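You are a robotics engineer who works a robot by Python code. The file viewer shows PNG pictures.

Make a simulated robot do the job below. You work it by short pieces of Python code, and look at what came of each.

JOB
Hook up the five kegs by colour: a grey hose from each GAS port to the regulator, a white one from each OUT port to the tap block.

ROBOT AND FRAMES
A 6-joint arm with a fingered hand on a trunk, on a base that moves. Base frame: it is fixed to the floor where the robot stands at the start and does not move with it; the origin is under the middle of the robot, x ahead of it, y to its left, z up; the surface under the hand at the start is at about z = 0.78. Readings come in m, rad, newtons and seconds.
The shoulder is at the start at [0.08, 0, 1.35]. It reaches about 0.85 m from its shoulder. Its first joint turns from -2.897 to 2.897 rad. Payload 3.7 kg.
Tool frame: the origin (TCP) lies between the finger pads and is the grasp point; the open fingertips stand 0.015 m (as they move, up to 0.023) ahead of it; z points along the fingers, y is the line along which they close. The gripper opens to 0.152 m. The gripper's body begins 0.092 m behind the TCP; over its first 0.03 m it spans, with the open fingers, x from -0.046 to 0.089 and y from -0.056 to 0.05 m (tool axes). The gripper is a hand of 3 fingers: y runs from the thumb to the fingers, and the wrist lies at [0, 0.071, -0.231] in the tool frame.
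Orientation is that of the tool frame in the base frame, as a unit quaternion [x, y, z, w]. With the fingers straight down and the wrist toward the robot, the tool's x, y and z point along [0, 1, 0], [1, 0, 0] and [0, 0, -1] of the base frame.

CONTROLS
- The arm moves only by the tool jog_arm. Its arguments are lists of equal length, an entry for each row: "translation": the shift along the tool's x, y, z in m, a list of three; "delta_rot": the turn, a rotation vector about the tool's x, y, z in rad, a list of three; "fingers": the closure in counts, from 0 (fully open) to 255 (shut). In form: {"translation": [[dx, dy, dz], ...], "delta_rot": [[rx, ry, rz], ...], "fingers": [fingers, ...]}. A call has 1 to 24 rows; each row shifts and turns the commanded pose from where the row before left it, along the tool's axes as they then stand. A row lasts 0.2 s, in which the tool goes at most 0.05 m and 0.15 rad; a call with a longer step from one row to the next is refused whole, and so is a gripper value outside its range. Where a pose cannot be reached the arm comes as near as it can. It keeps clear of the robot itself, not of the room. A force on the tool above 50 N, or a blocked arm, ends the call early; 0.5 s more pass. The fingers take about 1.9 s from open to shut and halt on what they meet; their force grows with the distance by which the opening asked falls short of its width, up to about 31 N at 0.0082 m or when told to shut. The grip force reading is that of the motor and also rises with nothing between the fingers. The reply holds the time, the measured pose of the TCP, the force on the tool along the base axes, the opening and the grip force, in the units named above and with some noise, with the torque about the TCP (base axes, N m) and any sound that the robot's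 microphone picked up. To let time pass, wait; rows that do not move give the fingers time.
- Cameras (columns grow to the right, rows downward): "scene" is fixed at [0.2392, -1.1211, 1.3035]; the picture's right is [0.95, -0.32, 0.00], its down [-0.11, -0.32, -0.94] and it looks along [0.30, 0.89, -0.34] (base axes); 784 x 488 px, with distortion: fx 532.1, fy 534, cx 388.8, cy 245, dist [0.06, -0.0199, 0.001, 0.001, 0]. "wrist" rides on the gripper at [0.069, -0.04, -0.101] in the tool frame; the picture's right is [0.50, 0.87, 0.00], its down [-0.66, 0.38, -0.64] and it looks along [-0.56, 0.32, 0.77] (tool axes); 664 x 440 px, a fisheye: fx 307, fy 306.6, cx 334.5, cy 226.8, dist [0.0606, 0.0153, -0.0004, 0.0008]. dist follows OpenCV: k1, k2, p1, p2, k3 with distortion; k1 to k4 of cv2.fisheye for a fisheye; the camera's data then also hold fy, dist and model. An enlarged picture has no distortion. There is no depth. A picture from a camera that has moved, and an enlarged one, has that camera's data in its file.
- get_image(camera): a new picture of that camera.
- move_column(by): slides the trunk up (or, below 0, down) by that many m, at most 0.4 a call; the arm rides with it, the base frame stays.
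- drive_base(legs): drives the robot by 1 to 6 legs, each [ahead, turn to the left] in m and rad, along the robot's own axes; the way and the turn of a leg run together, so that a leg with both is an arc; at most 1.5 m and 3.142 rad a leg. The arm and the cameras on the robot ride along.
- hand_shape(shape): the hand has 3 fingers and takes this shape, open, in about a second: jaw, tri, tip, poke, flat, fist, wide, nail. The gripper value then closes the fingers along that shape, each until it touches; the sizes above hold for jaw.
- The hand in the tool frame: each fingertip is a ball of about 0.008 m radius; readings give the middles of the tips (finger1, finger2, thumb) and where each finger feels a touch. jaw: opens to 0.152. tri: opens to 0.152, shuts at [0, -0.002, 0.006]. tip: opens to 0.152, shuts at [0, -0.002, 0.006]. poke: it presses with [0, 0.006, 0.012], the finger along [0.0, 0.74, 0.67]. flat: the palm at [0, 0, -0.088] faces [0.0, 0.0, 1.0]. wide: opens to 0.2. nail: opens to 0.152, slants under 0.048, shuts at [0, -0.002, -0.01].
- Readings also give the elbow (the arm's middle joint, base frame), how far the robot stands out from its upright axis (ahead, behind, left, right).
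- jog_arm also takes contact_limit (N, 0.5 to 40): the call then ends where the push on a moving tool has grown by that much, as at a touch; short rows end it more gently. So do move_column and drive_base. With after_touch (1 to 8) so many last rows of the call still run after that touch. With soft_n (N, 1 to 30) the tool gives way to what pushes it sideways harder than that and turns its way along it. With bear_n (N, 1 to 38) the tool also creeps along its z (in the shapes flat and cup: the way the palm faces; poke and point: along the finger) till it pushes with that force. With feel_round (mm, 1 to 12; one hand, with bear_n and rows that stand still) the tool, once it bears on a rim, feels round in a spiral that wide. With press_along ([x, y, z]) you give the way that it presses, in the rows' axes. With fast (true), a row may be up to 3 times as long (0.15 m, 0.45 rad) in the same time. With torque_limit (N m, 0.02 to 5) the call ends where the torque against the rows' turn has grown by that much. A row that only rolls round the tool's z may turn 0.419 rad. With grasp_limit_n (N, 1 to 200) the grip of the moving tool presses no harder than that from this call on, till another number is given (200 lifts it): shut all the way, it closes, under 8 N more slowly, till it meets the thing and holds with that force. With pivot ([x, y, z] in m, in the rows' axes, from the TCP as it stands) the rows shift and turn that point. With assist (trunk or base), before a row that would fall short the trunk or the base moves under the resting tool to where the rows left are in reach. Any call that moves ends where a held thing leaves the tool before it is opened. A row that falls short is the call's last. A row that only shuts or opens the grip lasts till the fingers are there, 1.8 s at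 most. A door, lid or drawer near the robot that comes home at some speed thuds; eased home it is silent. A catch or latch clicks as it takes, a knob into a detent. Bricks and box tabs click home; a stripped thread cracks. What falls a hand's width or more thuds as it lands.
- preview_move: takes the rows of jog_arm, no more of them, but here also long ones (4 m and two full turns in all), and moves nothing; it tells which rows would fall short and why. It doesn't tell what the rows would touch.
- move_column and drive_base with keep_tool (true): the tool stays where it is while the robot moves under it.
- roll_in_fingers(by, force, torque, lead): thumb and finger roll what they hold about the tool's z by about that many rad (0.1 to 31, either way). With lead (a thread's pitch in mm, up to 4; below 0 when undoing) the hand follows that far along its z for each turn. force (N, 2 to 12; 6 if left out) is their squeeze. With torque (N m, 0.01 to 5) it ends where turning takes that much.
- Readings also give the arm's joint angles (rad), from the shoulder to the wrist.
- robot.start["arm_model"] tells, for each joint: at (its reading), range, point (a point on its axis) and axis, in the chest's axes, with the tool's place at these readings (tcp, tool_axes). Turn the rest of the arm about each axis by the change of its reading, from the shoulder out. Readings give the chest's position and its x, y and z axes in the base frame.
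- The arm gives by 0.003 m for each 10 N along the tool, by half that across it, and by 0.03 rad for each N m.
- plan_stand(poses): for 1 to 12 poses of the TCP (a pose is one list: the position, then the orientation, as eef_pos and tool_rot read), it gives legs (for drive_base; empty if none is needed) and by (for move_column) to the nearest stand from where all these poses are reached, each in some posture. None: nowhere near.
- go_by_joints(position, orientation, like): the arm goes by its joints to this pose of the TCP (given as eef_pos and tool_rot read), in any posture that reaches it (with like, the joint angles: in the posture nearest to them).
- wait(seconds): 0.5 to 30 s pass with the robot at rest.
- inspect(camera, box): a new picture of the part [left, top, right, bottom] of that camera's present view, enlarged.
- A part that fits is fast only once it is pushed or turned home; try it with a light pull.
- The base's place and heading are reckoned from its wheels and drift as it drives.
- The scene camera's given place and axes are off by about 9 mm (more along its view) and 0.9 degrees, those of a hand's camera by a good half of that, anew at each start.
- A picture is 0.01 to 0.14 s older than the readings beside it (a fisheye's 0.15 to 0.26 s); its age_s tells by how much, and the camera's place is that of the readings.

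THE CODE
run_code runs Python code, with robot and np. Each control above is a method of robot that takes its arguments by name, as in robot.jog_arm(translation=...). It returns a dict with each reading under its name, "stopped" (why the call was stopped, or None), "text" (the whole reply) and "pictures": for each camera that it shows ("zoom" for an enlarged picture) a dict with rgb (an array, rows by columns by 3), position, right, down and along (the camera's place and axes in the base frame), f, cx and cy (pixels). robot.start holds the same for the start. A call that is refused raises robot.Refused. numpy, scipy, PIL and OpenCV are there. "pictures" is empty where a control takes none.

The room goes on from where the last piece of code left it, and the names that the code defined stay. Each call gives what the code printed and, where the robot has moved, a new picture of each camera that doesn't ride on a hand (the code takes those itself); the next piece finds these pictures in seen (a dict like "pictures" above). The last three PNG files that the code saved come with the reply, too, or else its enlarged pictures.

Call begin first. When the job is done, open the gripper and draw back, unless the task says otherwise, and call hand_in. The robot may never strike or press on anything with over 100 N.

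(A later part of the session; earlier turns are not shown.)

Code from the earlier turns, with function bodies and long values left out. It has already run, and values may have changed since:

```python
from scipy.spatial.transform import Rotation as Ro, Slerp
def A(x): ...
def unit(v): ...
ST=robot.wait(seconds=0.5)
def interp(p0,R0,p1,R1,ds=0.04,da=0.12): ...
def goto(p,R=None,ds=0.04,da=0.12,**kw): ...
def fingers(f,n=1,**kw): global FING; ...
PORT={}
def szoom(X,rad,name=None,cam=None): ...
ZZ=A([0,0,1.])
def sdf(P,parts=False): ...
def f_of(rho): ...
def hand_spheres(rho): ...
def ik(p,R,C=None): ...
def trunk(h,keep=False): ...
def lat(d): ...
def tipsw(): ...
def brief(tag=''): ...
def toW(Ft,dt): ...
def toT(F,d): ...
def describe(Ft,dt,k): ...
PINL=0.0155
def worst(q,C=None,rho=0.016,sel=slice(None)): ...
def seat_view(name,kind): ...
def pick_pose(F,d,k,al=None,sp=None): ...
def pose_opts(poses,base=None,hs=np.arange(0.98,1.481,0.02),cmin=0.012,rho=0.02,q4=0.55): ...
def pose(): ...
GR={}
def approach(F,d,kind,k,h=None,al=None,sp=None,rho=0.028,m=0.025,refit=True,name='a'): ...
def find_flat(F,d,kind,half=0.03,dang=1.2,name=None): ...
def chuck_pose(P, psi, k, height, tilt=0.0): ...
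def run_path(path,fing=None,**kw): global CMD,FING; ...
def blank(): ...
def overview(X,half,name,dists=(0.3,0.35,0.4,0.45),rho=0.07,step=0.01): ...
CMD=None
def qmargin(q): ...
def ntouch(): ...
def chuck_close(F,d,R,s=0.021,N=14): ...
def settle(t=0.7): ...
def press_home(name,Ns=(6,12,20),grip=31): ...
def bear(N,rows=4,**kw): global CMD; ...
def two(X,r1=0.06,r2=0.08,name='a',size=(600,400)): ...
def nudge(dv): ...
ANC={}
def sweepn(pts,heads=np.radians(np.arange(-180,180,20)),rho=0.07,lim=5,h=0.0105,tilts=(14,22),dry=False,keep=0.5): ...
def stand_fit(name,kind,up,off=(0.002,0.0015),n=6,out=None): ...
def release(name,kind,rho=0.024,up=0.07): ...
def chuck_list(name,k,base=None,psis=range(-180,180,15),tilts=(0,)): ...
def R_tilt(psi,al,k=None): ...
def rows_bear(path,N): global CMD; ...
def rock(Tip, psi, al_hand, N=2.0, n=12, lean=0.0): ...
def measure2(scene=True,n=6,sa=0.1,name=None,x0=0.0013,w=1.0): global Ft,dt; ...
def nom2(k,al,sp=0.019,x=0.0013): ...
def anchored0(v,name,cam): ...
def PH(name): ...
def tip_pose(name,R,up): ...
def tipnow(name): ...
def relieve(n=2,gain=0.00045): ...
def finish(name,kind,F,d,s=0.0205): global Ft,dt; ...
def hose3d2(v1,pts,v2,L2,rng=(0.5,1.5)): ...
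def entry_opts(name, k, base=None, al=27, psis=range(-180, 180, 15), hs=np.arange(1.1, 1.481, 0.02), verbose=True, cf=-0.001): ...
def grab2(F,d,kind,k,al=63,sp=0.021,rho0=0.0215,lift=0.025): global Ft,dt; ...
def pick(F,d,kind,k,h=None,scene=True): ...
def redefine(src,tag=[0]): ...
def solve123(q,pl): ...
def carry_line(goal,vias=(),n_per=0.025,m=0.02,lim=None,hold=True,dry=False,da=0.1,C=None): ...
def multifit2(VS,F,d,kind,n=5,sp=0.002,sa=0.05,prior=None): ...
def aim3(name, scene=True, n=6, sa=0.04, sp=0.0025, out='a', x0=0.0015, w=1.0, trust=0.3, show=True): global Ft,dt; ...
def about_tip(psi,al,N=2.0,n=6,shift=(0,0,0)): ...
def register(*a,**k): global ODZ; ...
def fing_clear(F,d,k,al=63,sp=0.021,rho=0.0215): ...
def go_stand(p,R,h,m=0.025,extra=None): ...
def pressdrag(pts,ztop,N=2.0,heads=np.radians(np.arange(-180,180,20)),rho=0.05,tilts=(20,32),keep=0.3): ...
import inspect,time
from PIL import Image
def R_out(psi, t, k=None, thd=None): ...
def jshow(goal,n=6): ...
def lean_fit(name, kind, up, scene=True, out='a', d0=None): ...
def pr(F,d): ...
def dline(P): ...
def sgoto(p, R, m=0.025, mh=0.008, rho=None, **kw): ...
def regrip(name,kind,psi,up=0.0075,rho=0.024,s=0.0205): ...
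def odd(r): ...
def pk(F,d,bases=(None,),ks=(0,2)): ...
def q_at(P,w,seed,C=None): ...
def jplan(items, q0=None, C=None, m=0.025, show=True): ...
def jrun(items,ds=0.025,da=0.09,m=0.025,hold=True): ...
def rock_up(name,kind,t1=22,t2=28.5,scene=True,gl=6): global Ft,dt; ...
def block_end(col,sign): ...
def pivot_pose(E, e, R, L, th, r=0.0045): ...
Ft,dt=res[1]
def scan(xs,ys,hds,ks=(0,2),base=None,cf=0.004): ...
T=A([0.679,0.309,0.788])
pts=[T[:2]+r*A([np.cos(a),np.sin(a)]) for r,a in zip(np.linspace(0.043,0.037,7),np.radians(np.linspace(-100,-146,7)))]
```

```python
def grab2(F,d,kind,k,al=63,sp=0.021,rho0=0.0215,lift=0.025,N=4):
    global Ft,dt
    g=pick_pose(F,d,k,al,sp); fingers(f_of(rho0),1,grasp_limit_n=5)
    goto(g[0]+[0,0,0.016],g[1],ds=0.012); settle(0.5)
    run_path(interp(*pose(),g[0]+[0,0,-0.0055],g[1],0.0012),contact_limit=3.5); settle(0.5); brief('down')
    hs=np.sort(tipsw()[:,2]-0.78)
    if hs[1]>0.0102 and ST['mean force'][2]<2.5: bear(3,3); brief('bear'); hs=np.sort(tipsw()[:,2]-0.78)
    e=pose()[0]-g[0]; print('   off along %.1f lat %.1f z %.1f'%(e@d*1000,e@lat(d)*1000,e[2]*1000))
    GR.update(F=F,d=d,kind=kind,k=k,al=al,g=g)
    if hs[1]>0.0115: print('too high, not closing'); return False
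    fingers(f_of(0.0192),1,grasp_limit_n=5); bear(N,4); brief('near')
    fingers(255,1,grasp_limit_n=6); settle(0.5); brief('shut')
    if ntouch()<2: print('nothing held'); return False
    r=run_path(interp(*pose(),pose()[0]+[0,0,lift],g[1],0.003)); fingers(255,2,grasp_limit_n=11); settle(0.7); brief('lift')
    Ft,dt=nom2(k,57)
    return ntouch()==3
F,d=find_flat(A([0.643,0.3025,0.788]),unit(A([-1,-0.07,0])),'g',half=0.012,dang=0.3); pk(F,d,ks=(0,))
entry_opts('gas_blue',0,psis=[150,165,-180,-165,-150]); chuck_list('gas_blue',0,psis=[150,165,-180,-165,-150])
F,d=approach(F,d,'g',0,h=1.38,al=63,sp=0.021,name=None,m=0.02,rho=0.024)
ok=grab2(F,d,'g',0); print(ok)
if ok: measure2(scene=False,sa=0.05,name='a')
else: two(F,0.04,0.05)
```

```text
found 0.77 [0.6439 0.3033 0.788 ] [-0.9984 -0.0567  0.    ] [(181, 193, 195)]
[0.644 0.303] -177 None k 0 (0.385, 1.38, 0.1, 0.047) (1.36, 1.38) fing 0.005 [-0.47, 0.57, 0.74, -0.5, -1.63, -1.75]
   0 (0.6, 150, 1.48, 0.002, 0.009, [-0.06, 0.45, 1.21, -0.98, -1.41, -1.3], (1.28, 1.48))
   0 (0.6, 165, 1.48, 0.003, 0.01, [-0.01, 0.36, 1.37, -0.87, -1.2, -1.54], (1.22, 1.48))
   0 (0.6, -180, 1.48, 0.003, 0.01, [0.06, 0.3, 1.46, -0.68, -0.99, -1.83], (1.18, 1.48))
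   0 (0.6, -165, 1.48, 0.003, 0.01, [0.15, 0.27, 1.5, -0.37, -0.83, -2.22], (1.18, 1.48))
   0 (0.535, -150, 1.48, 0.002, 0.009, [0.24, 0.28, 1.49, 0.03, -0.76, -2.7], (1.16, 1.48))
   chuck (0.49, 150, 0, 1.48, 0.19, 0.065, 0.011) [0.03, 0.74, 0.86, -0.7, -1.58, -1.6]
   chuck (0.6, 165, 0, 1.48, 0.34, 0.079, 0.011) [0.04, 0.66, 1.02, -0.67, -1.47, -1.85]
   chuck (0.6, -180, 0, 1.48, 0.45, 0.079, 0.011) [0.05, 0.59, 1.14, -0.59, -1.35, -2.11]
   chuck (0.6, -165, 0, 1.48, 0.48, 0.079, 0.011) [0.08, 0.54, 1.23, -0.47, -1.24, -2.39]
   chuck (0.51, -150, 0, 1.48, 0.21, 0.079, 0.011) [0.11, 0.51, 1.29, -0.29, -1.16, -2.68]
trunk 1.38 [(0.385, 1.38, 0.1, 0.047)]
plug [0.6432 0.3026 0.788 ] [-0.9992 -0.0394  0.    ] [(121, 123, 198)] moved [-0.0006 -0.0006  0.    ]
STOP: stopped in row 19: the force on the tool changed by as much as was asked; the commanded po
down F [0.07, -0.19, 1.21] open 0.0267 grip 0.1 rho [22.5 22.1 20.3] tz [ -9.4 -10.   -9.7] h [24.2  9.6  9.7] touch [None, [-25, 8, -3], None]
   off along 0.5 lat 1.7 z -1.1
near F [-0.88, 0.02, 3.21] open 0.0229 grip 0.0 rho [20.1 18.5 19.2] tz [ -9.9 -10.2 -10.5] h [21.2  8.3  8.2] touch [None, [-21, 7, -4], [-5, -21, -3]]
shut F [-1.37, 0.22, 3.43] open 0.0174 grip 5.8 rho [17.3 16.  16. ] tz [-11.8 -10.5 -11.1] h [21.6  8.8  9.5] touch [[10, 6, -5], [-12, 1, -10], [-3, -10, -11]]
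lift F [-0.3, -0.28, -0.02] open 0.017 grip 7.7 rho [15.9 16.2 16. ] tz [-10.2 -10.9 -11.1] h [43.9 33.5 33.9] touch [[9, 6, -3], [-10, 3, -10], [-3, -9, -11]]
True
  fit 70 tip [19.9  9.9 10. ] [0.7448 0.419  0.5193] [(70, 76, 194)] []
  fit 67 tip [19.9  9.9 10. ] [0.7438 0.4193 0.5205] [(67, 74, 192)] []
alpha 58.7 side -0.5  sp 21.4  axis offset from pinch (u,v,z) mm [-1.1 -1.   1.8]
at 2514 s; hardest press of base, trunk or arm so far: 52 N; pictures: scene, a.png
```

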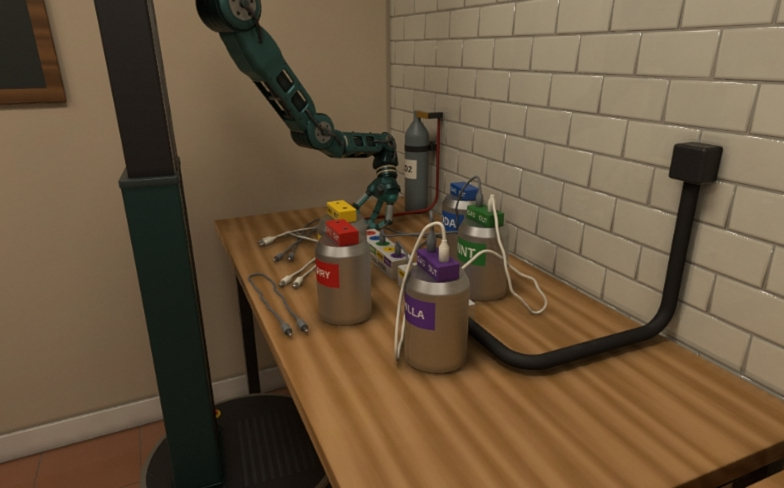

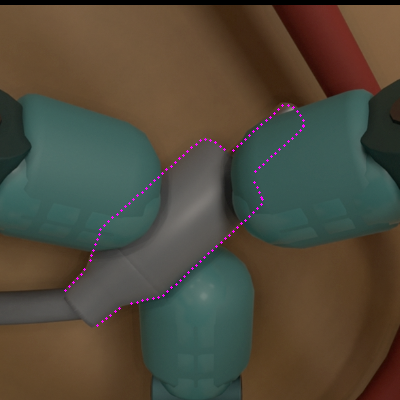

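```python
Ft,dt=nom2(0,58,0.0205,0.0005)
p,R=pose(); sgoto(p+[0.01,0,0.05],R,mh=0.003,ds=0.02); trunk(1.48)
jrun([((0.70,0.42,1.10),(-0.4,-1.7,-1.8)),((0.67,0.62,1.26),(-0.3,-1.75,-1.8))],ds=0.03); settle(0.7); brief()
Image.fromarray(szoom(A([0.72,0.25,0.92]),0.25)['rgb']).save('a.png')
w=robot.get_image(camera='wrist')['pictures']['wrist']; Image.fromarray(w['rgb']).save('b.png')
```

```text
[0.7  0.42 1.1 ] [-0.59  0.27  2.04 -0.4  -1.7  -1.8 ] margin 0.06 clear 0.106 end 0.124 
   [0.67 0.62 1.26] [-0.87  0.7   1.85 -0.3  -1.75 -1.8 ] margin 0.20 clear 0.096 end 0.143 
 F [-0.1, 0.13, -0.79] open 0.0168 grip 8.1 rho [16.3 14.9 16. ] tz [-10.8 -10.8 -11.1] h [479.  497.  484.2] touch [[9, 6, -4], [-11, 2, -8], [-3, -10, -11]]
at 2524 s; hardest press of base, trunk or arm so far: 52 N; pictures: scene, a.png, b.png
```

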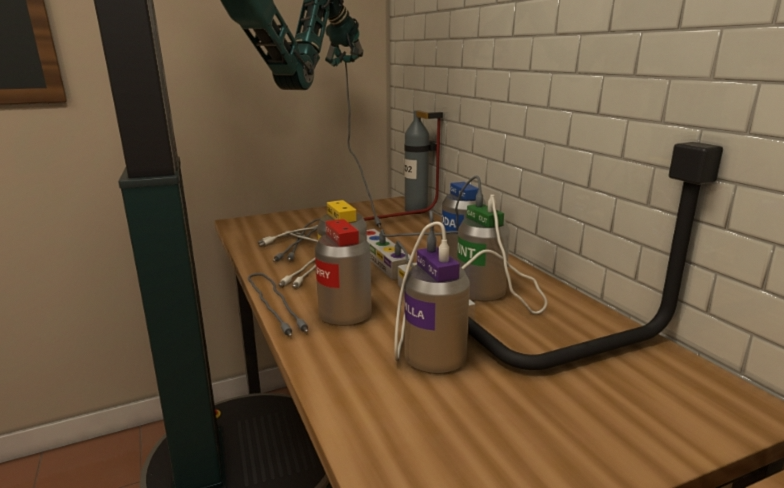

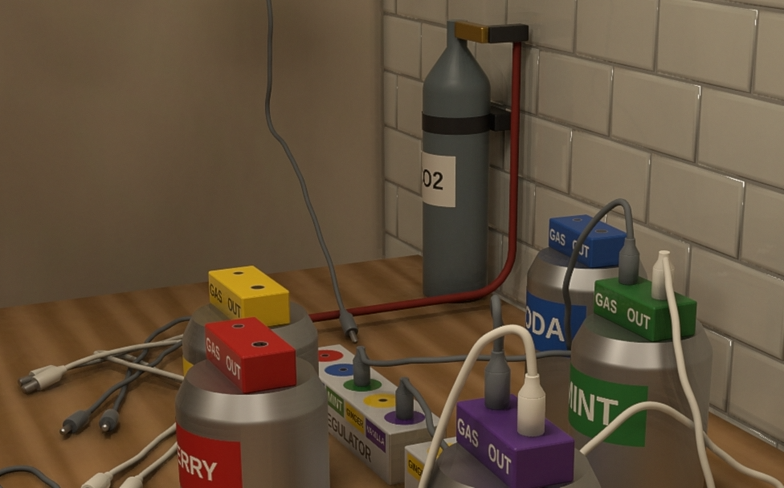

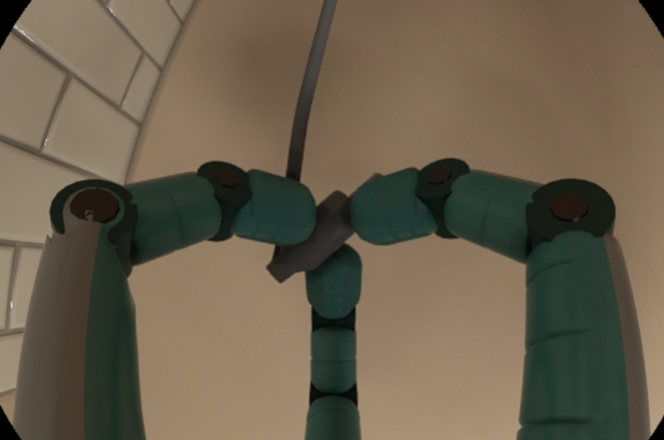

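```python
NAME='gas_blue'; PSI=np.radians(180); Rv=R_tilt(PSI,30); gh=tip_pose(NAME,Rv,0.05)
jrun([((0.69,0.62,1.08),(-0.35,-1.5,-1.8)),((0.75,0.42,1.06),(-0.45,-1.45,-1.8)),((0.80,0.22,1.08),(-0.55,-1.3,-1.8)),gh],ds=0.03)
sgoto(*tip_pose(NAME,Rv,0.012),m=0.02,mh=0.002,ds=0.015); brief('hover')
e=aim3(NAME,x0=0.0005,w=0.8,sa=0.06)
Image.fromarray(szoom(A([0.76,0.25,0.88]),0.18)['rgb']).save('b.png')
```

```text
[0.69 0.62 1.08] [-0.87  0.76  1.14 -0.35 -1.5  -1.8 ] margin 0.22 clear 0.098 end 0.098 
   [0.75 0.42 1.06] [-0.56  0.3   1.8  -0.45 -1.45 -1.8 ] margin 0.45 clear 0.034 end 0.078 
   [0.8  0.22 1.08] [-0.19  0.14  1.99 -0.55 -1.3  -1.8 ] margin 0.38 clear 0.077 end 0.135 
   [0.852 0.075 1.041] [ 0.07  0.28  1.65 -0.63 -1.09 -1.93] margin 0.40 clear 0.051 end 0.051 
hover F [0.3, 0.2, 0.3] open 0.0149 grip 8.1 rho [15.  14.6 15.1] tz [-10.3  -9.6 -10.6] h [225.1 235.8 236.6] touch [[8, 5, -3], [-10, 2, -9], [-2, -9, -9]]
alpha 60.3 side -1.5  sp 17.8  axis offset from pinch (u,v,z) mm [-0.9 -1.   1.5]
   [(59, 62, 193), (37, 42, 199)] [[-1.7, 0.5]] fresh  hole [-1.2  1.  -2.7] tip-hole [ 0.6 -2.5 13.9] tilt 30.3
at 2533 s; hardest press of base, trunk or arm so far: 52 N; pictures: scene, a.png, b.png
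```

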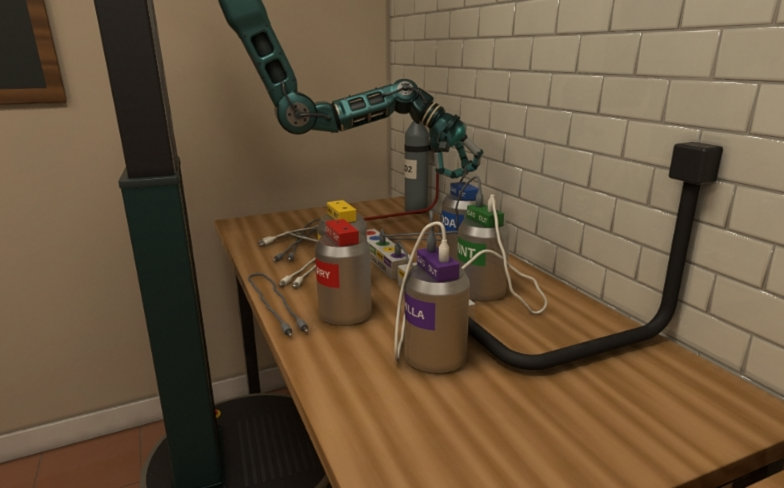

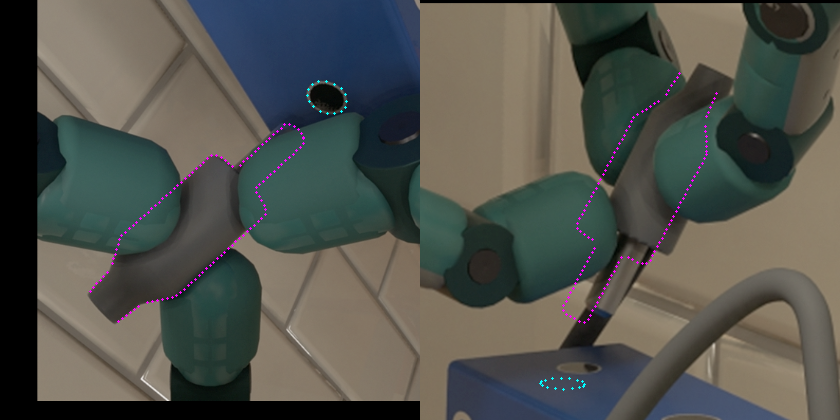

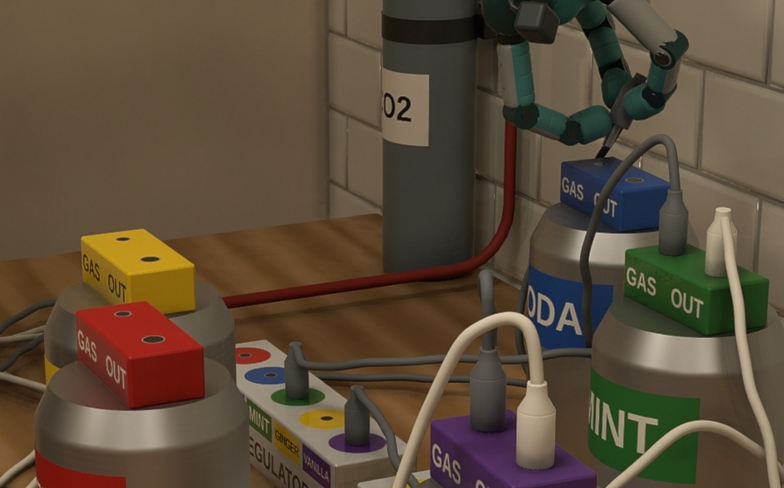

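```python
src=inspect.getsource(aim3).replace("    gp=grip_prior(w,x0);","""    if scene:
        o,r=ray(vs[0],hw); H0=o+r*(PH(name)[2]-o[2])/r[2]; va=anchored(vs[1],name,'s'); hs0=pj(va,P[None])[0]; o2,r2=ray(vs[1],hs0); X=o2+r2*((H0-o2)@r2)
        vraw=vs[1]; vs[1]=dict(vs[1]); vs[1]['position']=vs[1]['position']+(H0-X); print('   scene pre-shift',np.round((H0-X)*1000,1))
    gp=grip_prior(w,x0);""").replace("hs=pj(anchored(vs[1],name,'s'),P[None])[0]","hs=hs0"); redefine(src)
e=aim3(NAME,x0=0.0005,w=0.8,sa=0.06,n=8)
```

```text
   scene pre-shift [-1.6  0.1 -2.5]
alpha 58.6 side -0.7  sp 17.8  axis offset from pinch (u,v,z) mm [-1.  -1.   1.7]
   [(65, 66, 193), (71, 98, 201)] [[0.7, 1.1]] fresh tri gap 0.3 hole [-2.3 -0.  -1.2] tip-hole [ 2.9 -1.  11.9] tilt 28.5
at 2534 s; hardest press of base, trunk or arm so far: 52 N; pictures: scene, a.png
```

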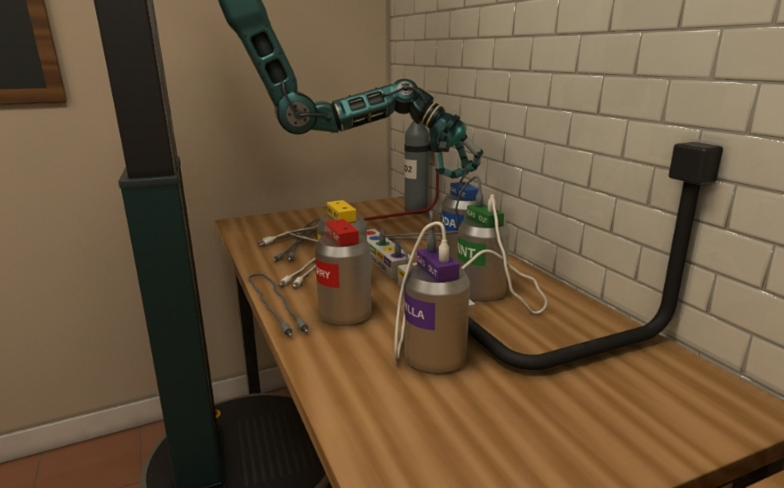

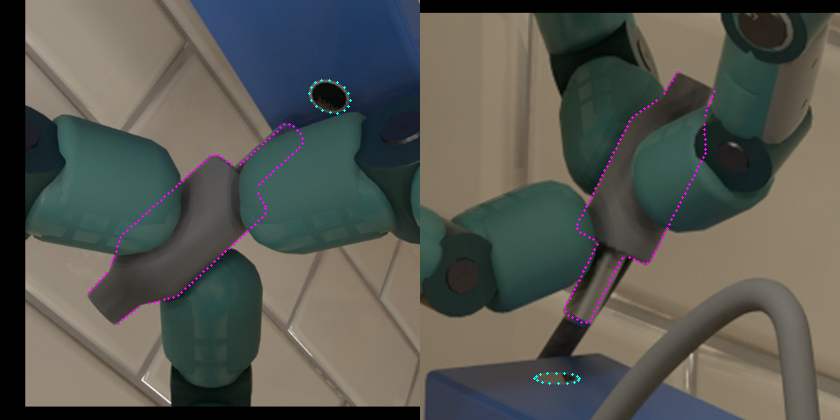

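```python
def to_mouth(name,R,depth=0.004,lim=2.0,tol=0.6):
    g=tip_pose(name,R,0.0035); run_path(interp(*pose(),*g,0.004)); settle(0.5)
    for i in range(5):
        e=tipnow(name)
        if np.linalg.norm(e[:2])<tol: break
        nudge([-e[0]/1000*0.9,-e[1]/1000*0.9,0]); settle(0.5)
    print('above',e.round(1),i); p,R1=CMD if CMD is not None else pose()
    r=run_path(interp(p,R1,p-[0,0,e[2]/1000+depth],R1,0.001),contact_limit=lim); settle(0.5); print('mouth',tipnow(name).round(1)); brief()
to_mouth(NAME,Rv); bear(1.5,4); print(tipnow(NAME).round(1)); brief()
v,s=two(PORT[NAME]+[0,0,0.008],0.03,0.025)
```

```text
above [ 1.2 -0.6  4.9] 4
STOP: stopped in row 8: the force on the tool changed by as much as was asked; the commanded pos
mouth [0.5 0.3 0.2]
 F [-1.04, 0.11, -0.05] open 0.0149 grip 8.0 rho [15.  14.6 15.1] tz [-10.3  -9.6 -10.6] h [213.5 224.2 225. ] touch [[9, 4, -3], [-10, 2, -9], [-2, -10, -9]]
[ 0.5  0.5 -0.4]
 F [-1.46, -0.19, 0.59] open 0.0148 grip 8.3 rho [15.  14.6 15.1] tz [-10.3  -9.6 -10.6] h [212.9 223.6 224.4] touch [[10, 6, -4], [-10, 2, -9], [-3, -10, -10]]
at 2543 s; hardest press of base, trunk or arm so far: 52 N; pictures: scene, a.png
```

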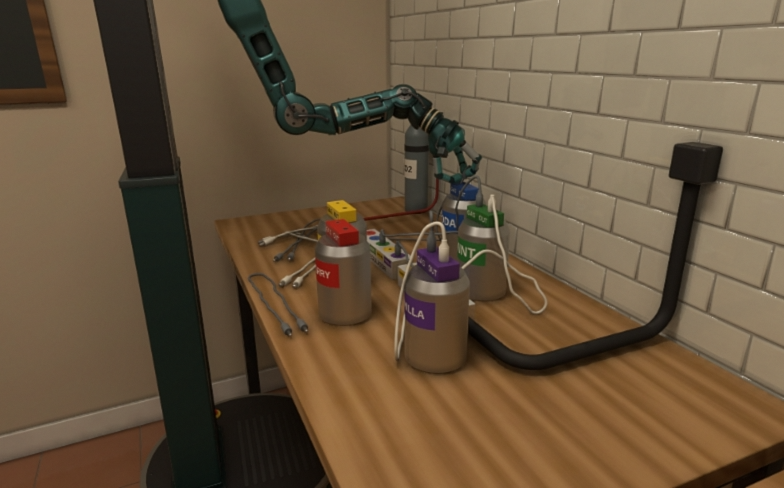

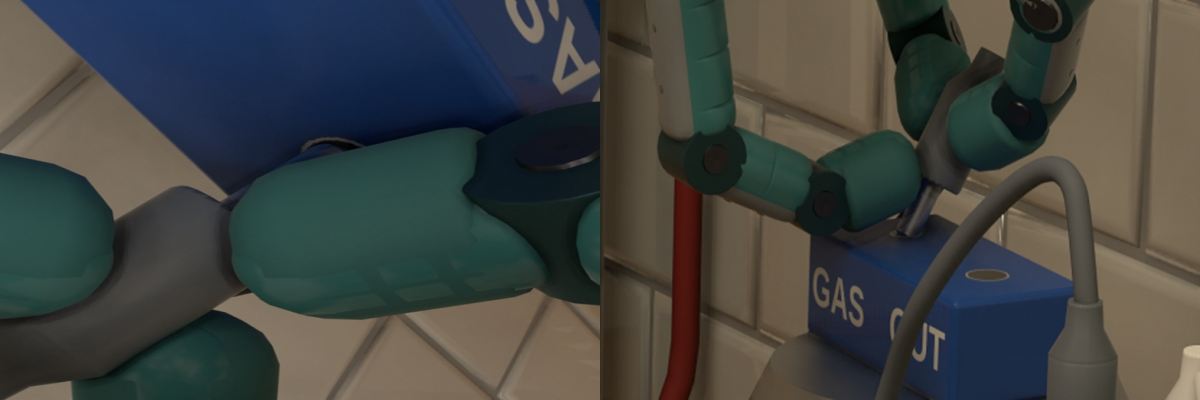

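```python
nudge([-0.0015,0,0]); bear(2.5,6); e=tipnow(NAME); print(e.round(1)); brief()
v,s=two(PORT[NAME]+[0,0,0.008],0.03,0.025,name='b')
if e[2]<-1.5:
    F,d=toW(Ft,dt); Tip=F+PINL*d; fingers(255,1,grasp_limit_n=8)
    d_,Ct,s=rock(Tip,PSI,23,N=3,lean=2.0,n=16); Ft,dt=Ct+s*d_,d_; settle(0.5); brief('rocked'); print(tipnow(NAME).round(1))
    F,d=lean_fit(NAME,'g',0.012); Ft,dt=toT(F,d); describe(Ft,dt,0)
```

```text
[-0.9 -1.  -3.4]
 F [-0.01, -0.4, 1.71] open 0.0149 grip 11.1 rho [14.9 14.6 15.1] tz [-10.4  -9.6 -10.6] h [210.  220.6 221.4] touch [[7, 5, -4], [-10, 2, -8], [-3, -10, -9]]
end q [ 0.06  0.28  1.54 -0.64 -1.09 -1.93] 0.56
None {}
rocked F [1.96, 0.01, 2.51] open 0.0112 grip 8.1 rho [ 7.7 15.1 14.8] tz [-14.3  -8.7  -9. ] h [222.8 223.3 223.7] touch [None, [-11, 3, -5], [-2, -10, -6]]
[ 0.9 -0.4 -3.8]
lean fit: face [ 0.6  1.  13.3] d [-0.055 -0.033 -0.998] tilt 3.7 depth 2.2 [(73, 73, 175), (70, 79, 194)]
alpha 26.0 side -1.7  sp 16.0  axis offset from pinch (u,v,z) mm [-0.8  0.4  0.4]
at 2550 s; hardest press of base, trunk or arm so far: 52 N; pictures: scene, b.png, a.png
```

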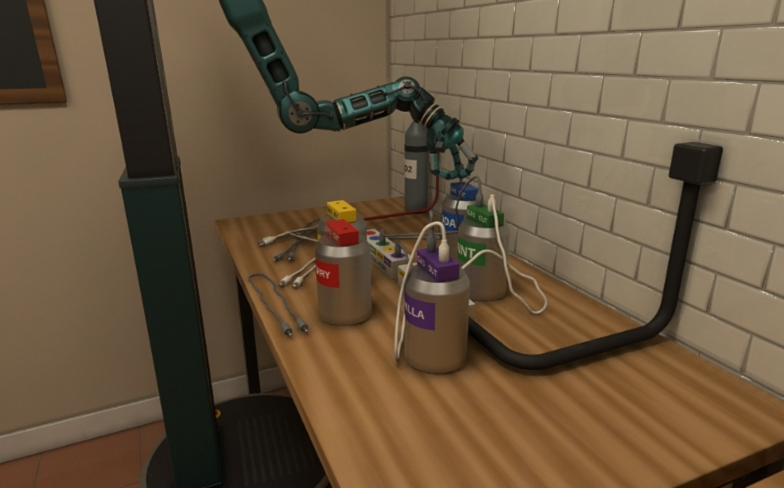

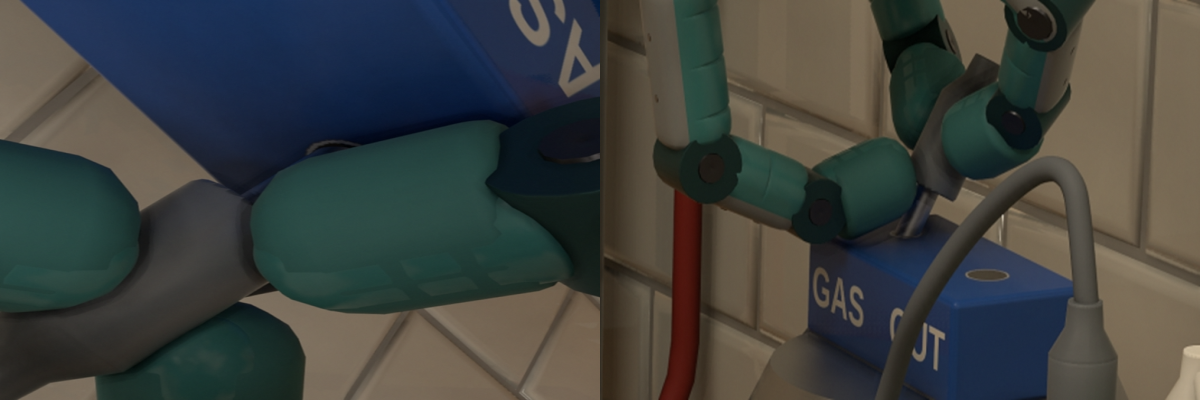

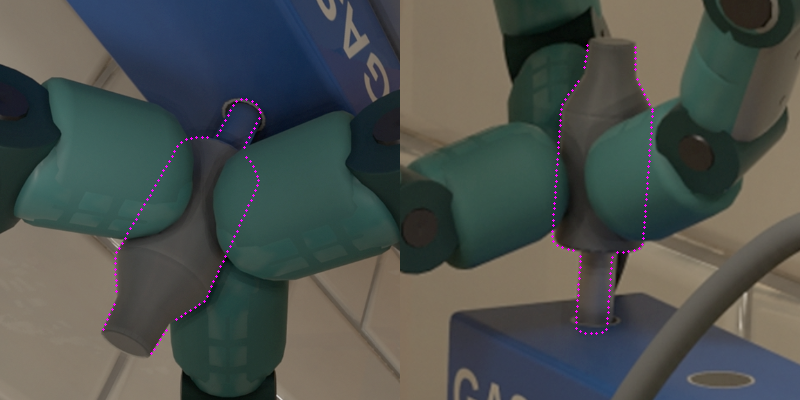

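```python
def push_in(name,kind,d,scene=True,extra=1.15,Ns=(5,7,7)):
    global Ft,dt
    fingers(255,1,grasp_limit_n=12); p,R=pose(); Tt=Ft+PINL*dt; T=p+R@Tt; w=np.cross(d,-ZZ)*extra; path=[]
    for t in np.linspace(0,1,7)[1:]: Rt=Ro.from_rotvec(w*t).as_matrix()@R; path.append((T-Rt@Tt,Rt))
    rows_bear(path,3); bear(3,3); print('turned',tipnow(name).round(1)); brief()
    for N in Ns:
        bear(N,5); e=tipnow(name); print(N,e.round(1),ST['mean force'])
        if e[2]<-9: break
    brief(); F,d=lean_fit(name,kind,float(np.clip(PINL+e[2]/1000,0.005,0.013)),scene=scene); Ft,dt=toT(F,d); describe(Ft,dt,GR['k']); return F,d
F,d=push_in(NAME,'g',d)
```

```text
turned [-0.4  0.6 -5.5]
 F [1.89, -0.26, 2.55] open 0.0093 grip 12.1 rho [ 7.8 15.1 14.8] tz [-13.6  -8.7  -9. ] h [217.8 220.4 219.9] touch [[-1, 2, -8], [-11, 2, -5], [-3, -11, -5]]
5 [-1.5  0.8 -5.6] [1.94, -0.43, 3.52]
7 [-0.3  1.3 -9.3] [2.12, -0.51, 3.97]
 F [2.12, -0.51, 3.97] open 0.0093 grip 11.3 rho [ 7.8 15.1 14.8] tz [-13.6  -8.7  -9. ] h [214.  216.6 216.2] touch [[-1, 2, -8], [-11, 2, -5], [-3, -10, -5]]
lean fit: face [-0.  -0.4  7.5] d [ 0.017  0.018 -1.   ] tilt 1.4 depth 8.0 [(56, 57, 174), (52, 60, 190)]
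alpha 25.7 side -0.7  sp 14.7  axis offset from pinch (u,v,z) mm [-1.1 -1.6  0.5]
at 2556 s; hardest press of base, trunk or arm so far: 52 N; pictures: scene, a.png
```

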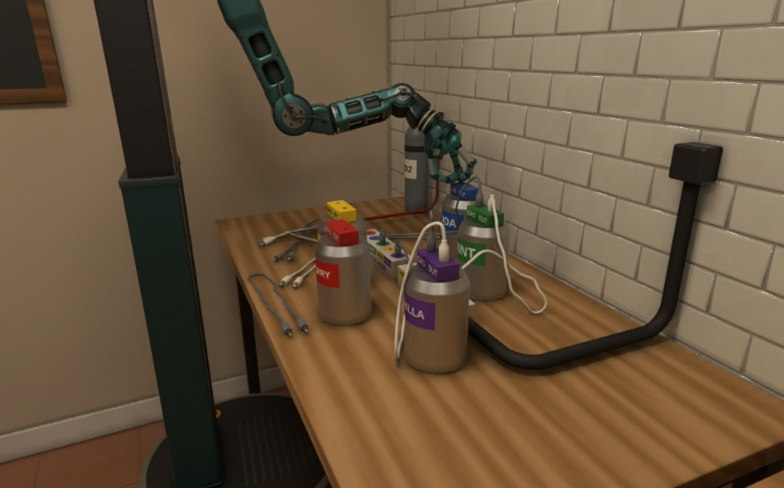

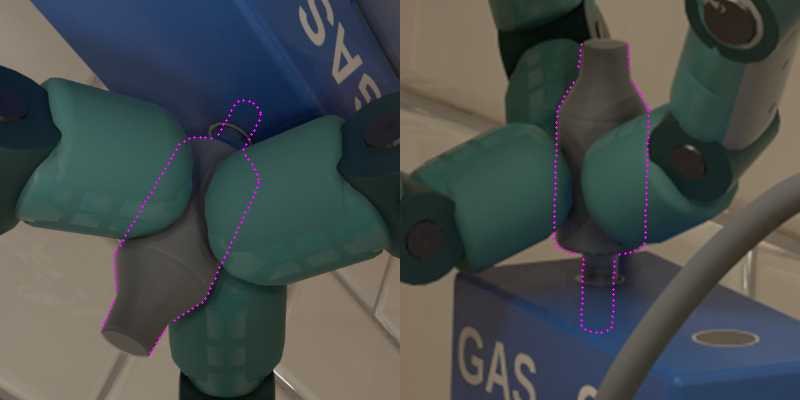

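```python
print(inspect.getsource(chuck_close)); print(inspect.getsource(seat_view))
def circ():
    t=A(ST['fingertips'])[:,:2]; M=2*(t[1:]-t[0]); b=(t[1:]**2).sum(1)-(t[0]**2).sum(); return np.linalg.solve(M,b)
def finish(name,kind,F,d,s=0.0205):
    global Ft,dt
    Fh=F+0.009*d; Fh[2]=F[2]; R=pose()[1]
    ok=chuck_close(Fh,-ZZ,R,s,14); assert ok,'chuck'
    c=circ(); f=A(ST['mean force'])[:2]; print('centre off',np.round(c*1000,1),f)
    if np.linalg.norm(c)>0.0016 and np.linalg.norm(f)>1.5:
        Fh=Fh+R@np.r_[c,0]*[1,1,0]; fingers(f_of(0.021),1,grasp_limit_n=5); ok=chuck_close(Fh,-ZZ,R,s,14); assert ok,'chuck'; print('centre off',np.round(circ()*1000,1))
    Ft,dt=toT(Fh,-ZZ); sn=press_home(name,Ns=(6,12,21)); print('SNAP' if sn else 'no snap'); return sn
def home(name,kind,up):
    regrip(name,kind,PSI,up); F,d=stand_fit(name,kind,up,ANC[name,'w'][:2],out='b')
    assert np.linalg.norm((F-PH(name))[:2])<0.005 and d[2]<-0.985,'not standing'
    sn=finish(name,kind,F,d)
    if sn: release(name,kind)
    two(PORT[name]+[0,0,0.02],0.05,0.045,name='c'); return sn
home(NAME,'g',0.007)
```

```text
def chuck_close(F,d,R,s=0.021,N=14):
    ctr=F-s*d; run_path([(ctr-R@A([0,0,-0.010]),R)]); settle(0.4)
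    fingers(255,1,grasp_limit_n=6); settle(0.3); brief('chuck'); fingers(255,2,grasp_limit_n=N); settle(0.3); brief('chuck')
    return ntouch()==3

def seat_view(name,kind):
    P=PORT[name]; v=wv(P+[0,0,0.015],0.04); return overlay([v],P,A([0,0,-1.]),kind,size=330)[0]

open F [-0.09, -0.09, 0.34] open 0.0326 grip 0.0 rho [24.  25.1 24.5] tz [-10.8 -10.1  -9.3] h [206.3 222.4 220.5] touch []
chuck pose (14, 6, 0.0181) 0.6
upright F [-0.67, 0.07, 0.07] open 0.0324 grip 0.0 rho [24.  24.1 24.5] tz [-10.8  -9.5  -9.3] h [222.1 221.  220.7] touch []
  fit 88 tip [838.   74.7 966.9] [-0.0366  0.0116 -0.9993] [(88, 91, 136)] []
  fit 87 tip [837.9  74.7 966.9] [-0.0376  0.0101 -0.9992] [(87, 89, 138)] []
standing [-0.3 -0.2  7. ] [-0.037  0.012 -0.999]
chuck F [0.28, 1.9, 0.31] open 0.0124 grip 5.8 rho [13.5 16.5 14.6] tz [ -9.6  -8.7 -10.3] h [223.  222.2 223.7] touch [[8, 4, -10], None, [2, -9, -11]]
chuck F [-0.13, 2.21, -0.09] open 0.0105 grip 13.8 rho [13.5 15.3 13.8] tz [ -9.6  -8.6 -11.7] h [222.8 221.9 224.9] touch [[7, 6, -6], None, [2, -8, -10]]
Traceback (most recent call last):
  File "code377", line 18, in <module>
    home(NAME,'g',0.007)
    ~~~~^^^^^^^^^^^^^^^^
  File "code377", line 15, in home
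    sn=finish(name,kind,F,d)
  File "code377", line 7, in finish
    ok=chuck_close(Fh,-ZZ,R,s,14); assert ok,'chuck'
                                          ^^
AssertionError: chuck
at 2567 s; hardest press of base, trunk or arm so far: 52 N; pictures: scene, a.png, b.png
```

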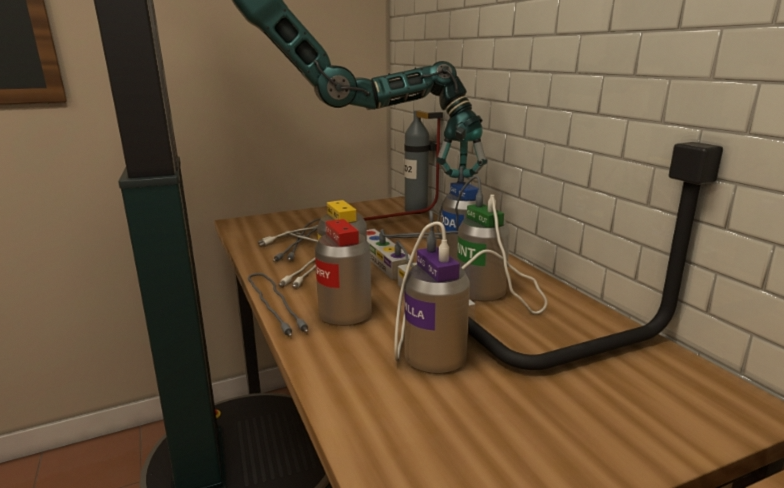

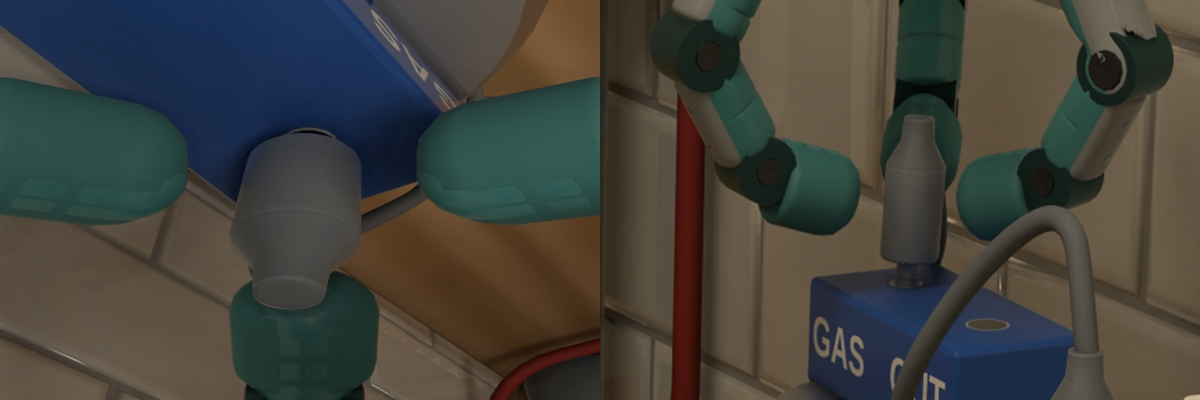

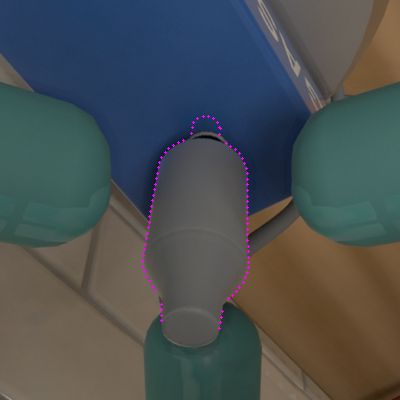

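```python
def rechuck(name,kind,dpsi,up):
    global PSI
    fingers(f_of(0.025),1,grasp_limit_n=5); PSI=PSI+np.radians(dpsi); Pa=PH(name); c=chuck_pose(Pa,PSI,GR['k'],up+0.0205); q=ik(*c); print(round(qmargin(q),2),worst(q,None,0.025))
    sgoto(*c,m=0.015,mh=0.001,da=0.06,contact_limit=3); settle(0.5)
    F,d=stand_fit(name,kind,up,ANC[name,'w'][:2],out='b'); assert np.linalg.norm((F-PH(name))[:2])<0.005 and d[2]<-0.985,'not standing'
    sn=finish(name,kind,F,d)
    if sn: release(name,kind)
    two(PORT[name]+[0,0,0.02],0.05,0.045,name='c'); return sn
rechuck(NAME,'g',33,0.007)
```

```text
0.19 (14, 6, 0.0181)
  fit 77 tip [837.4  72.3 966.9] [-0.0075 -0.0083 -0.9999] [(77, 79, 135)] []
  fit 76 tip [837.4  72.2 966.9] [-0.0083 -0.0079 -0.9999] [(76, 81, 135)] []
standing [-1.3 -2.3  7. ] [-0.007 -0.008 -1.   ]
chuck F [-0.05, 0.48, -0.37] open 0.0118 grip 3.8 rho [11.9 15.  14. ] tz [ -9.5 -10.   -9.1] h [223.1 223.6 222.7] touch [[5, 4, -10], [-8, 4, -10], [-2, -8, -11]]
chuck F [-0.79, 0.32, -0.19] open 0.0111 grip 9.3 rho [11.8 15.  13. ] tz [ -9.5 -10.  -11.1] h [223.  223.5 224.6] touch [[4, 5, -7], [-8, 5, -6], [-2, -8, -11]]
centre off [-1.9  0.2] [-0.79  0.32]
6N tip xy [-1. -2.] depth 10.1 tilt 0.2 F [-2.64, 1.03, 4.58] grip 31.0 0.0107 []
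12N tip xy [-0.8 -2.2] depth 12.2 tilt 0.5 F [-3.15, 1.08, 10.13] grip 31.2 0.011 []
21N tip xy [-0.6 -1.5] depth 18.1 tilt 0.9 F [-5.23, 1.4, 16.77] grip 31.0 0.0112 ['heard: snap']
    {'heard': 'snap'} None
pressed F [-5.23, 1.4, 16.77] open 0.0112 grip 31.0 rho [12.3 15.3 13. ] tz [-11.  -11.1 -11.1] h [214.7 214.9 215.1] touch [[4, 6, -4], [-8, 5, -6], [-3, -7, -6]]
eased tip xy [-2.2 -2.2] depth 16.8 tilt 0.3 F [-4.11, 1.81, 7.35] grip 31.0 0.0105 []
SNAP
open F [-0.13, 0.14, 0.19] open 0.0304 grip 0.0 rho [23.7 24.6 24.6] tz [ -9.7 -10.6 -10. ] h [214.3 215.1 214.5] touch []
up F [0.0, 0.2, 0.9] open 0.0304 grip 0.0 rho [23.7 24.6 24.6] tz [ -9.7 -10.6 -10. ] h [283.  283.8 283.2] touch []
at 2590 s; hardest press of base, trunk or arm so far: 52 N; pictures: scene, b.png, c.png
```

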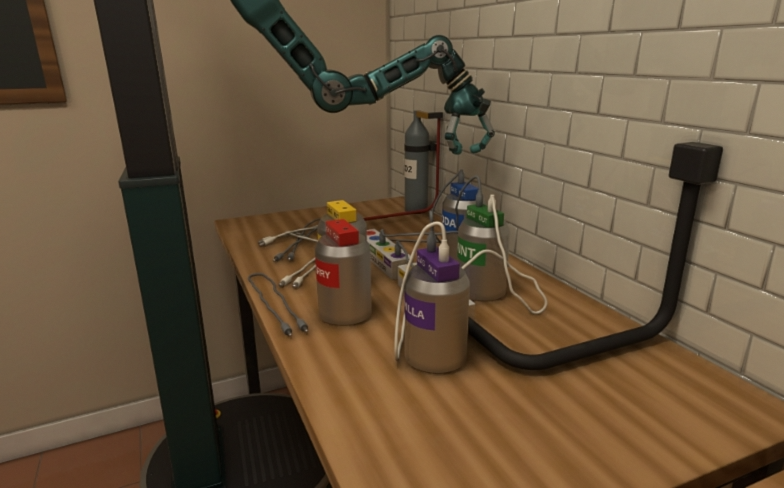

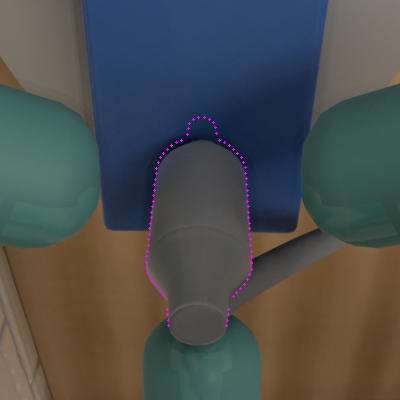

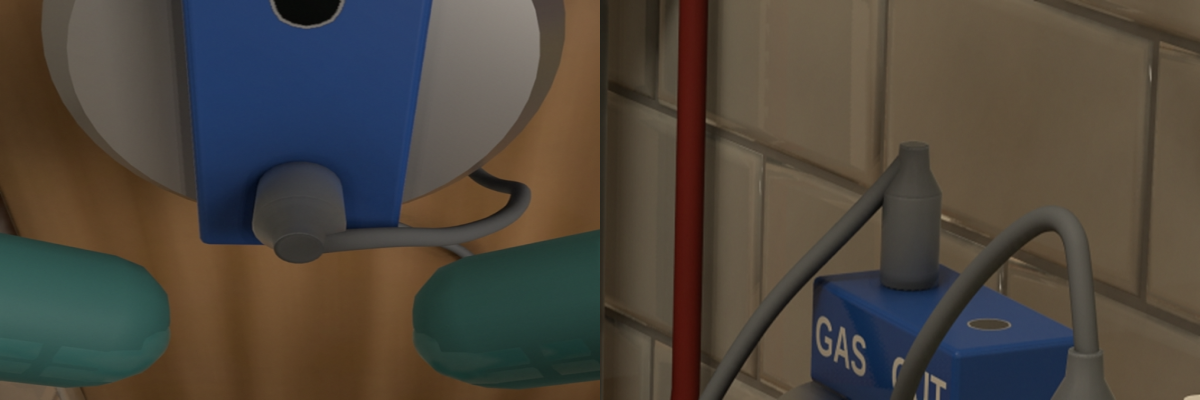

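```python
p,R=pose(); sgoto(p+[0,0,0.04],R)
overview((0.74,0.20),0.2,'a',dists=(0.36,0.42,0.48),step=0.02); register()
```

```text
register 2 ['reg_red', 'reg_blue'] shift mm [0.2 1.  0. ] rot -0.0009 resid max 0.07
at 2596 s; hardest press of base, trunk or arm so far: 52 N; pictures: scene, a.png
```

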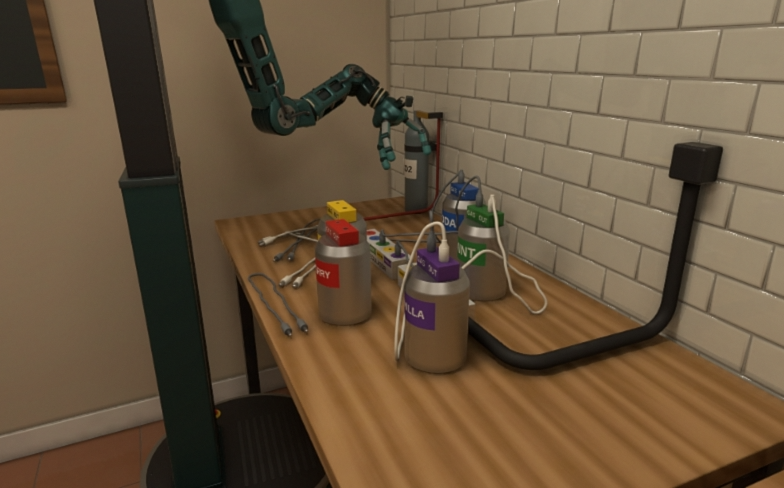

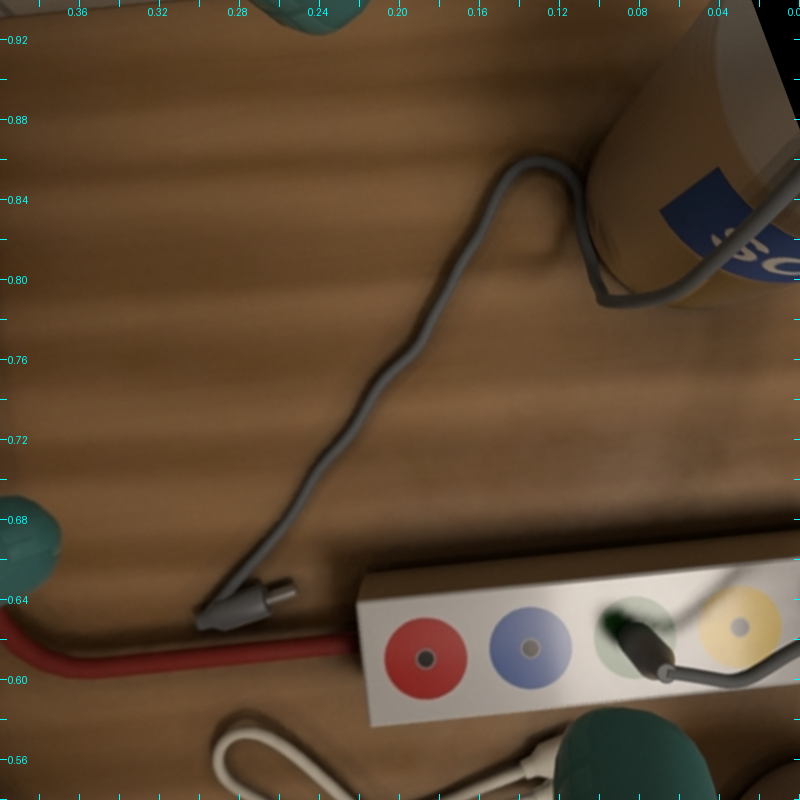

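```python
for b in [None,(0.17,0.153,0.017),(0.2,0.0,0.0),(0.2,0.3,0.0)]:
    print('BASE',b); pk((0.69,0.29),-170,(b,),(0,)); pk((0.70,0.27),-140,(b,),(0,)); entry_opts('reg_blue',0,b)
blank()
```

```text
BASE None
[0.69 0.29] -170 None k 0 (0.433, 1.34, 0.13, 0.065) (1.32, 1.34) fing 0.038 [-0.43, 0.66, 0.72, -0.55, -1.62, -1.93]
[0.7  0.27] -140 None k 0 (0.6, 1.36, 0.34, 0.073) (1.24, 1.38) fing 0.037 [-0.47, 0.53, 0.88, -0.6, -1.38, -2.34]
   0 (0.477, -60, 1.48, -0.0, 0.001, [0.45, 0.25, 0.97, 0.96, -1.57, 1.63], (1.38, 1.48))
   0 (0.372, -45, 1.48, 0.002, 0.007, [0.4, 0.37, 0.77, 0.87, -1.68, 1.46], (1.46, 1.48))
BASE (0.17, 0.153, 0.017)
[0.69 0.29] -170 (0.17, 0.153, 0.017) k 0 none
[0.7  0.27] -140 (0.17, 0.153, 0.017) k 0 (0.586, 1.26, 0.29, 0.073) (1.16, 1.3) fing 0.037 [-0.41, 0.75, 0.86, -0.59, -1.51, -2.5]
   0 (0.23, -165, 1.24, 0.002, 0.002, [-0.05, -0.04, 2.29, -0.45, -1.34, -2.24], (1.2, 1.3))
   0 (0.3, -150, 1.24, 0.002, 0.009, [0.09, -0.05, 2.29, -0.11, -1.25, -2.56], (1.22, 1.28))
   0 (0.256, -135, 1.22, 0.002, 0.007, [0.23, 0.02, 2.31, 0.24, -1.35, -2.86], (1.2, 1.24))
   0 (0.224, -120, 1.48, 0.002, 0.007, [0.33, 0.01, 1.29, 0.99, -0.65, 2.37], (1.38, 1.48))
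   0 (0.482, -60, 1.44, -0.0, 0.001, [0.38, 0.44, 0.83, 0.98, -1.54, 1.71], (1.34, 1.46))
   0 (0.351, -45, 1.42, 0.002, 0.007, [0.34, 0.55, 0.72, 0.91, -1.71, 1.59], (1.4, 1.42))
   0 (0.372, 120, 1.48, 0.002, 0.007, [-0.31, 0.44, 0.64, -0.83, -1.69, -0.4], (1.48, 1.48))
BASE (0.2, 0.0, 0.0)
[0.69 0.29] -170 (0.2, 0.0, 0.0) k 0 none
[0.7  0.27] -140 (0.2, 0.0, 0.0) k 0 (0.375, 1.14, 0.07, 0.073) (1.12, 1.14) fing 0.037 [-0.69, 1.05, 0.68, -0.6, -1.76, -2.35]
   0 (0.319, -165, 1.24, 0.002, 0.002, [-0.67, 0.04, 2.19, -0.87, -1.62, -1.86], (1.18, 1.48))
   0 (0.329, -150, 1.24, 0.002, 0.009, [-0.56, -0.02, 2.27, -0.63, -1.43, -2.08], (1.2, 1.48))
   0 (0.218, -135, 1.24, 0.002, 0.007, [-0.43, -0.05, 2.3, -0.32, -1.29, -2.36], (1.22, 1.28))
   0 (0.522, -60, 1.48, -0.0, 0.001, [-0.02, 0.28, 0.92, 1.09, -1.2, 1.84], (1.38, 1.48))
   0 (0.556, -45, 1.44, 0.002, 0.007, [-0.04, 0.34, 0.99, 1.01, -1.47, 1.84], (1.36, 1.48))
   0 (0.458, -30, 1.42, 0.002, 0.008, [-0.07, 0.45, 0.89, 0.96, -1.66, 1.72], (1.36, 1.44))
BASE (0.2, 0.3, 0.0)
[0.69 0.29] -170 (0.2, 0.3, 0.0) k 0 (0.533, 1.32, 0.23, 0.065) (1.26, 1.34) fing 0.038 [-0.13, 0.62, 0.88, -0.59, -1.55, -2.25]
[0.7  0.27] -140 (0.2, 0.3, 0.0) k 0 (0.533, 1.38, 0.23, 0.073) (1.28, 1.4) fing 0.037 [-0.16, 0.53, 0.8, -0.6, -1.13, -2.58]
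   0 (0.245, -165, 1.24, 0.002, 0.002, [0.53, -0.03, 2.27, 0.07, -1.24, -2.72], (1.2, 1.48))
   0 (0.284, -150, 1.48, 0.002, 0.009, [0.65, -0.02, 1.32, 0.87, -0.51, 2.57], (1.46, 1.48))
   0 (0.379, -135, 1.48, 0.002, 0.007, [0.73, 0.06, 1.22, 1.05, -0.77, 2.23], (1.34, 1.48))
   0 (0.353, -120, 1.48, 0.002, 0.007, [0.77, 0.17, 1.07, 1.09, -1.01, 2.01], (1.26, 1.48))
   0 (0.452, 105, 1.48, 0.002, 0.007, [0.06, 0.37, 0.78, -0.89, -1.65, -0.52], (1.44, 1.48))
   0 (0.6, 120, 1.48, 0.002, 0.007, [0.06, 0.22, 1.01, -0.99, -1.5, -0.73], (1.34, 1.48))
at 2596 s; hardest press of base, trunk or arm so far: 52 N; pictures: a.png
```

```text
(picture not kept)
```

```python
b=(0.18,0.23,0.0); pk((0.69,0.29),-170,(b,),(0,)); pk((0.70,0.27),-140,(b,),(0,)); entry_opts('reg_blue',0,b); chuck_list('reg_blue',0,b,psis=[90,105,120,135,150])
sweepn([(0.712,0.205),(0.76,0.26),(0.81,0.31),(0.83,0.33)],lim=4)
settle(0.5); overview((0.73,0.27),0.14,'a',dists=(0.28,0.33,0.38))
```

```text
[0.69 0.29] -170 (0.18, 0.23, 0.0) k 0 (0.439, 1.28, 0.14, 0.065) (1.26, 1.3) fing 0.038 [-0.26, 0.75, 0.78, -0.58, -1.64, -2.16]
[0.7  0.27] -140 (0.18, 0.23, 0.0) k 0 (0.578, 1.32, 0.28, 0.073) (1.2, 1.34) fing 0.037 [-0.29, 0.62, 0.88, -0.58, -1.35, -2.56]
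   0 (0.219, -165, 1.24, 0.002, 0.002, [0.24, -0.05, 2.3, -0.19, -1.26, -2.48], (1.22, 1.28))
   0 (0.296, -150, 1.24, 0.002, 0.009, [0.38, -0.02, 2.27, 0.16, -1.25, -2.81], (1.2, 1.32))
   0 (0.315, -135, 1.48, 0.002, 0.007, [0.49, -0.01, 1.31, 0.94, -0.58, 2.45], (1.42, 1.48))
   0 (0.294, -120, 1.48, 0.002, 0.007, [0.56, 0.08, 1.2, 1.07, -0.84, 2.17], (1.32, 1.48))
   0 (0.348, -60, 1.42, -0.0, 0.001, [0.53, 0.51, 0.78, 0.93, -1.69, 1.64], (1.38, 1.42))
   0 (0.491, 120, 1.48, 0.002, 0.007, [-0.14, 0.31, 0.87, -0.93, -1.62, -0.58], (1.42, 1.48))
   chuck (0.39, 120, 0, 1.48, 0.11, 0.047, 0.009) [0.06, 0.39, 0.93, -0.62, -1.66, -1.05]
Traceback (most recent call last):
  File "code381", line 2, in <module>
    sweepn([(0.712,0.205),(0.76,0.26),(0.81,0.31),(0.83,0.33)],lim=4)
    ~~~~~~^^^^^^^^^^^^^^^^^^^^^^^^^^^^^^^^^^^^^^^^^^^^^^^^^^^^^^^^^^^
AssertionError: no sweep pose
at 2596 s; hardest press of base, trunk or arm so far: 52 N; pictures: none, as the robot has not moved
```

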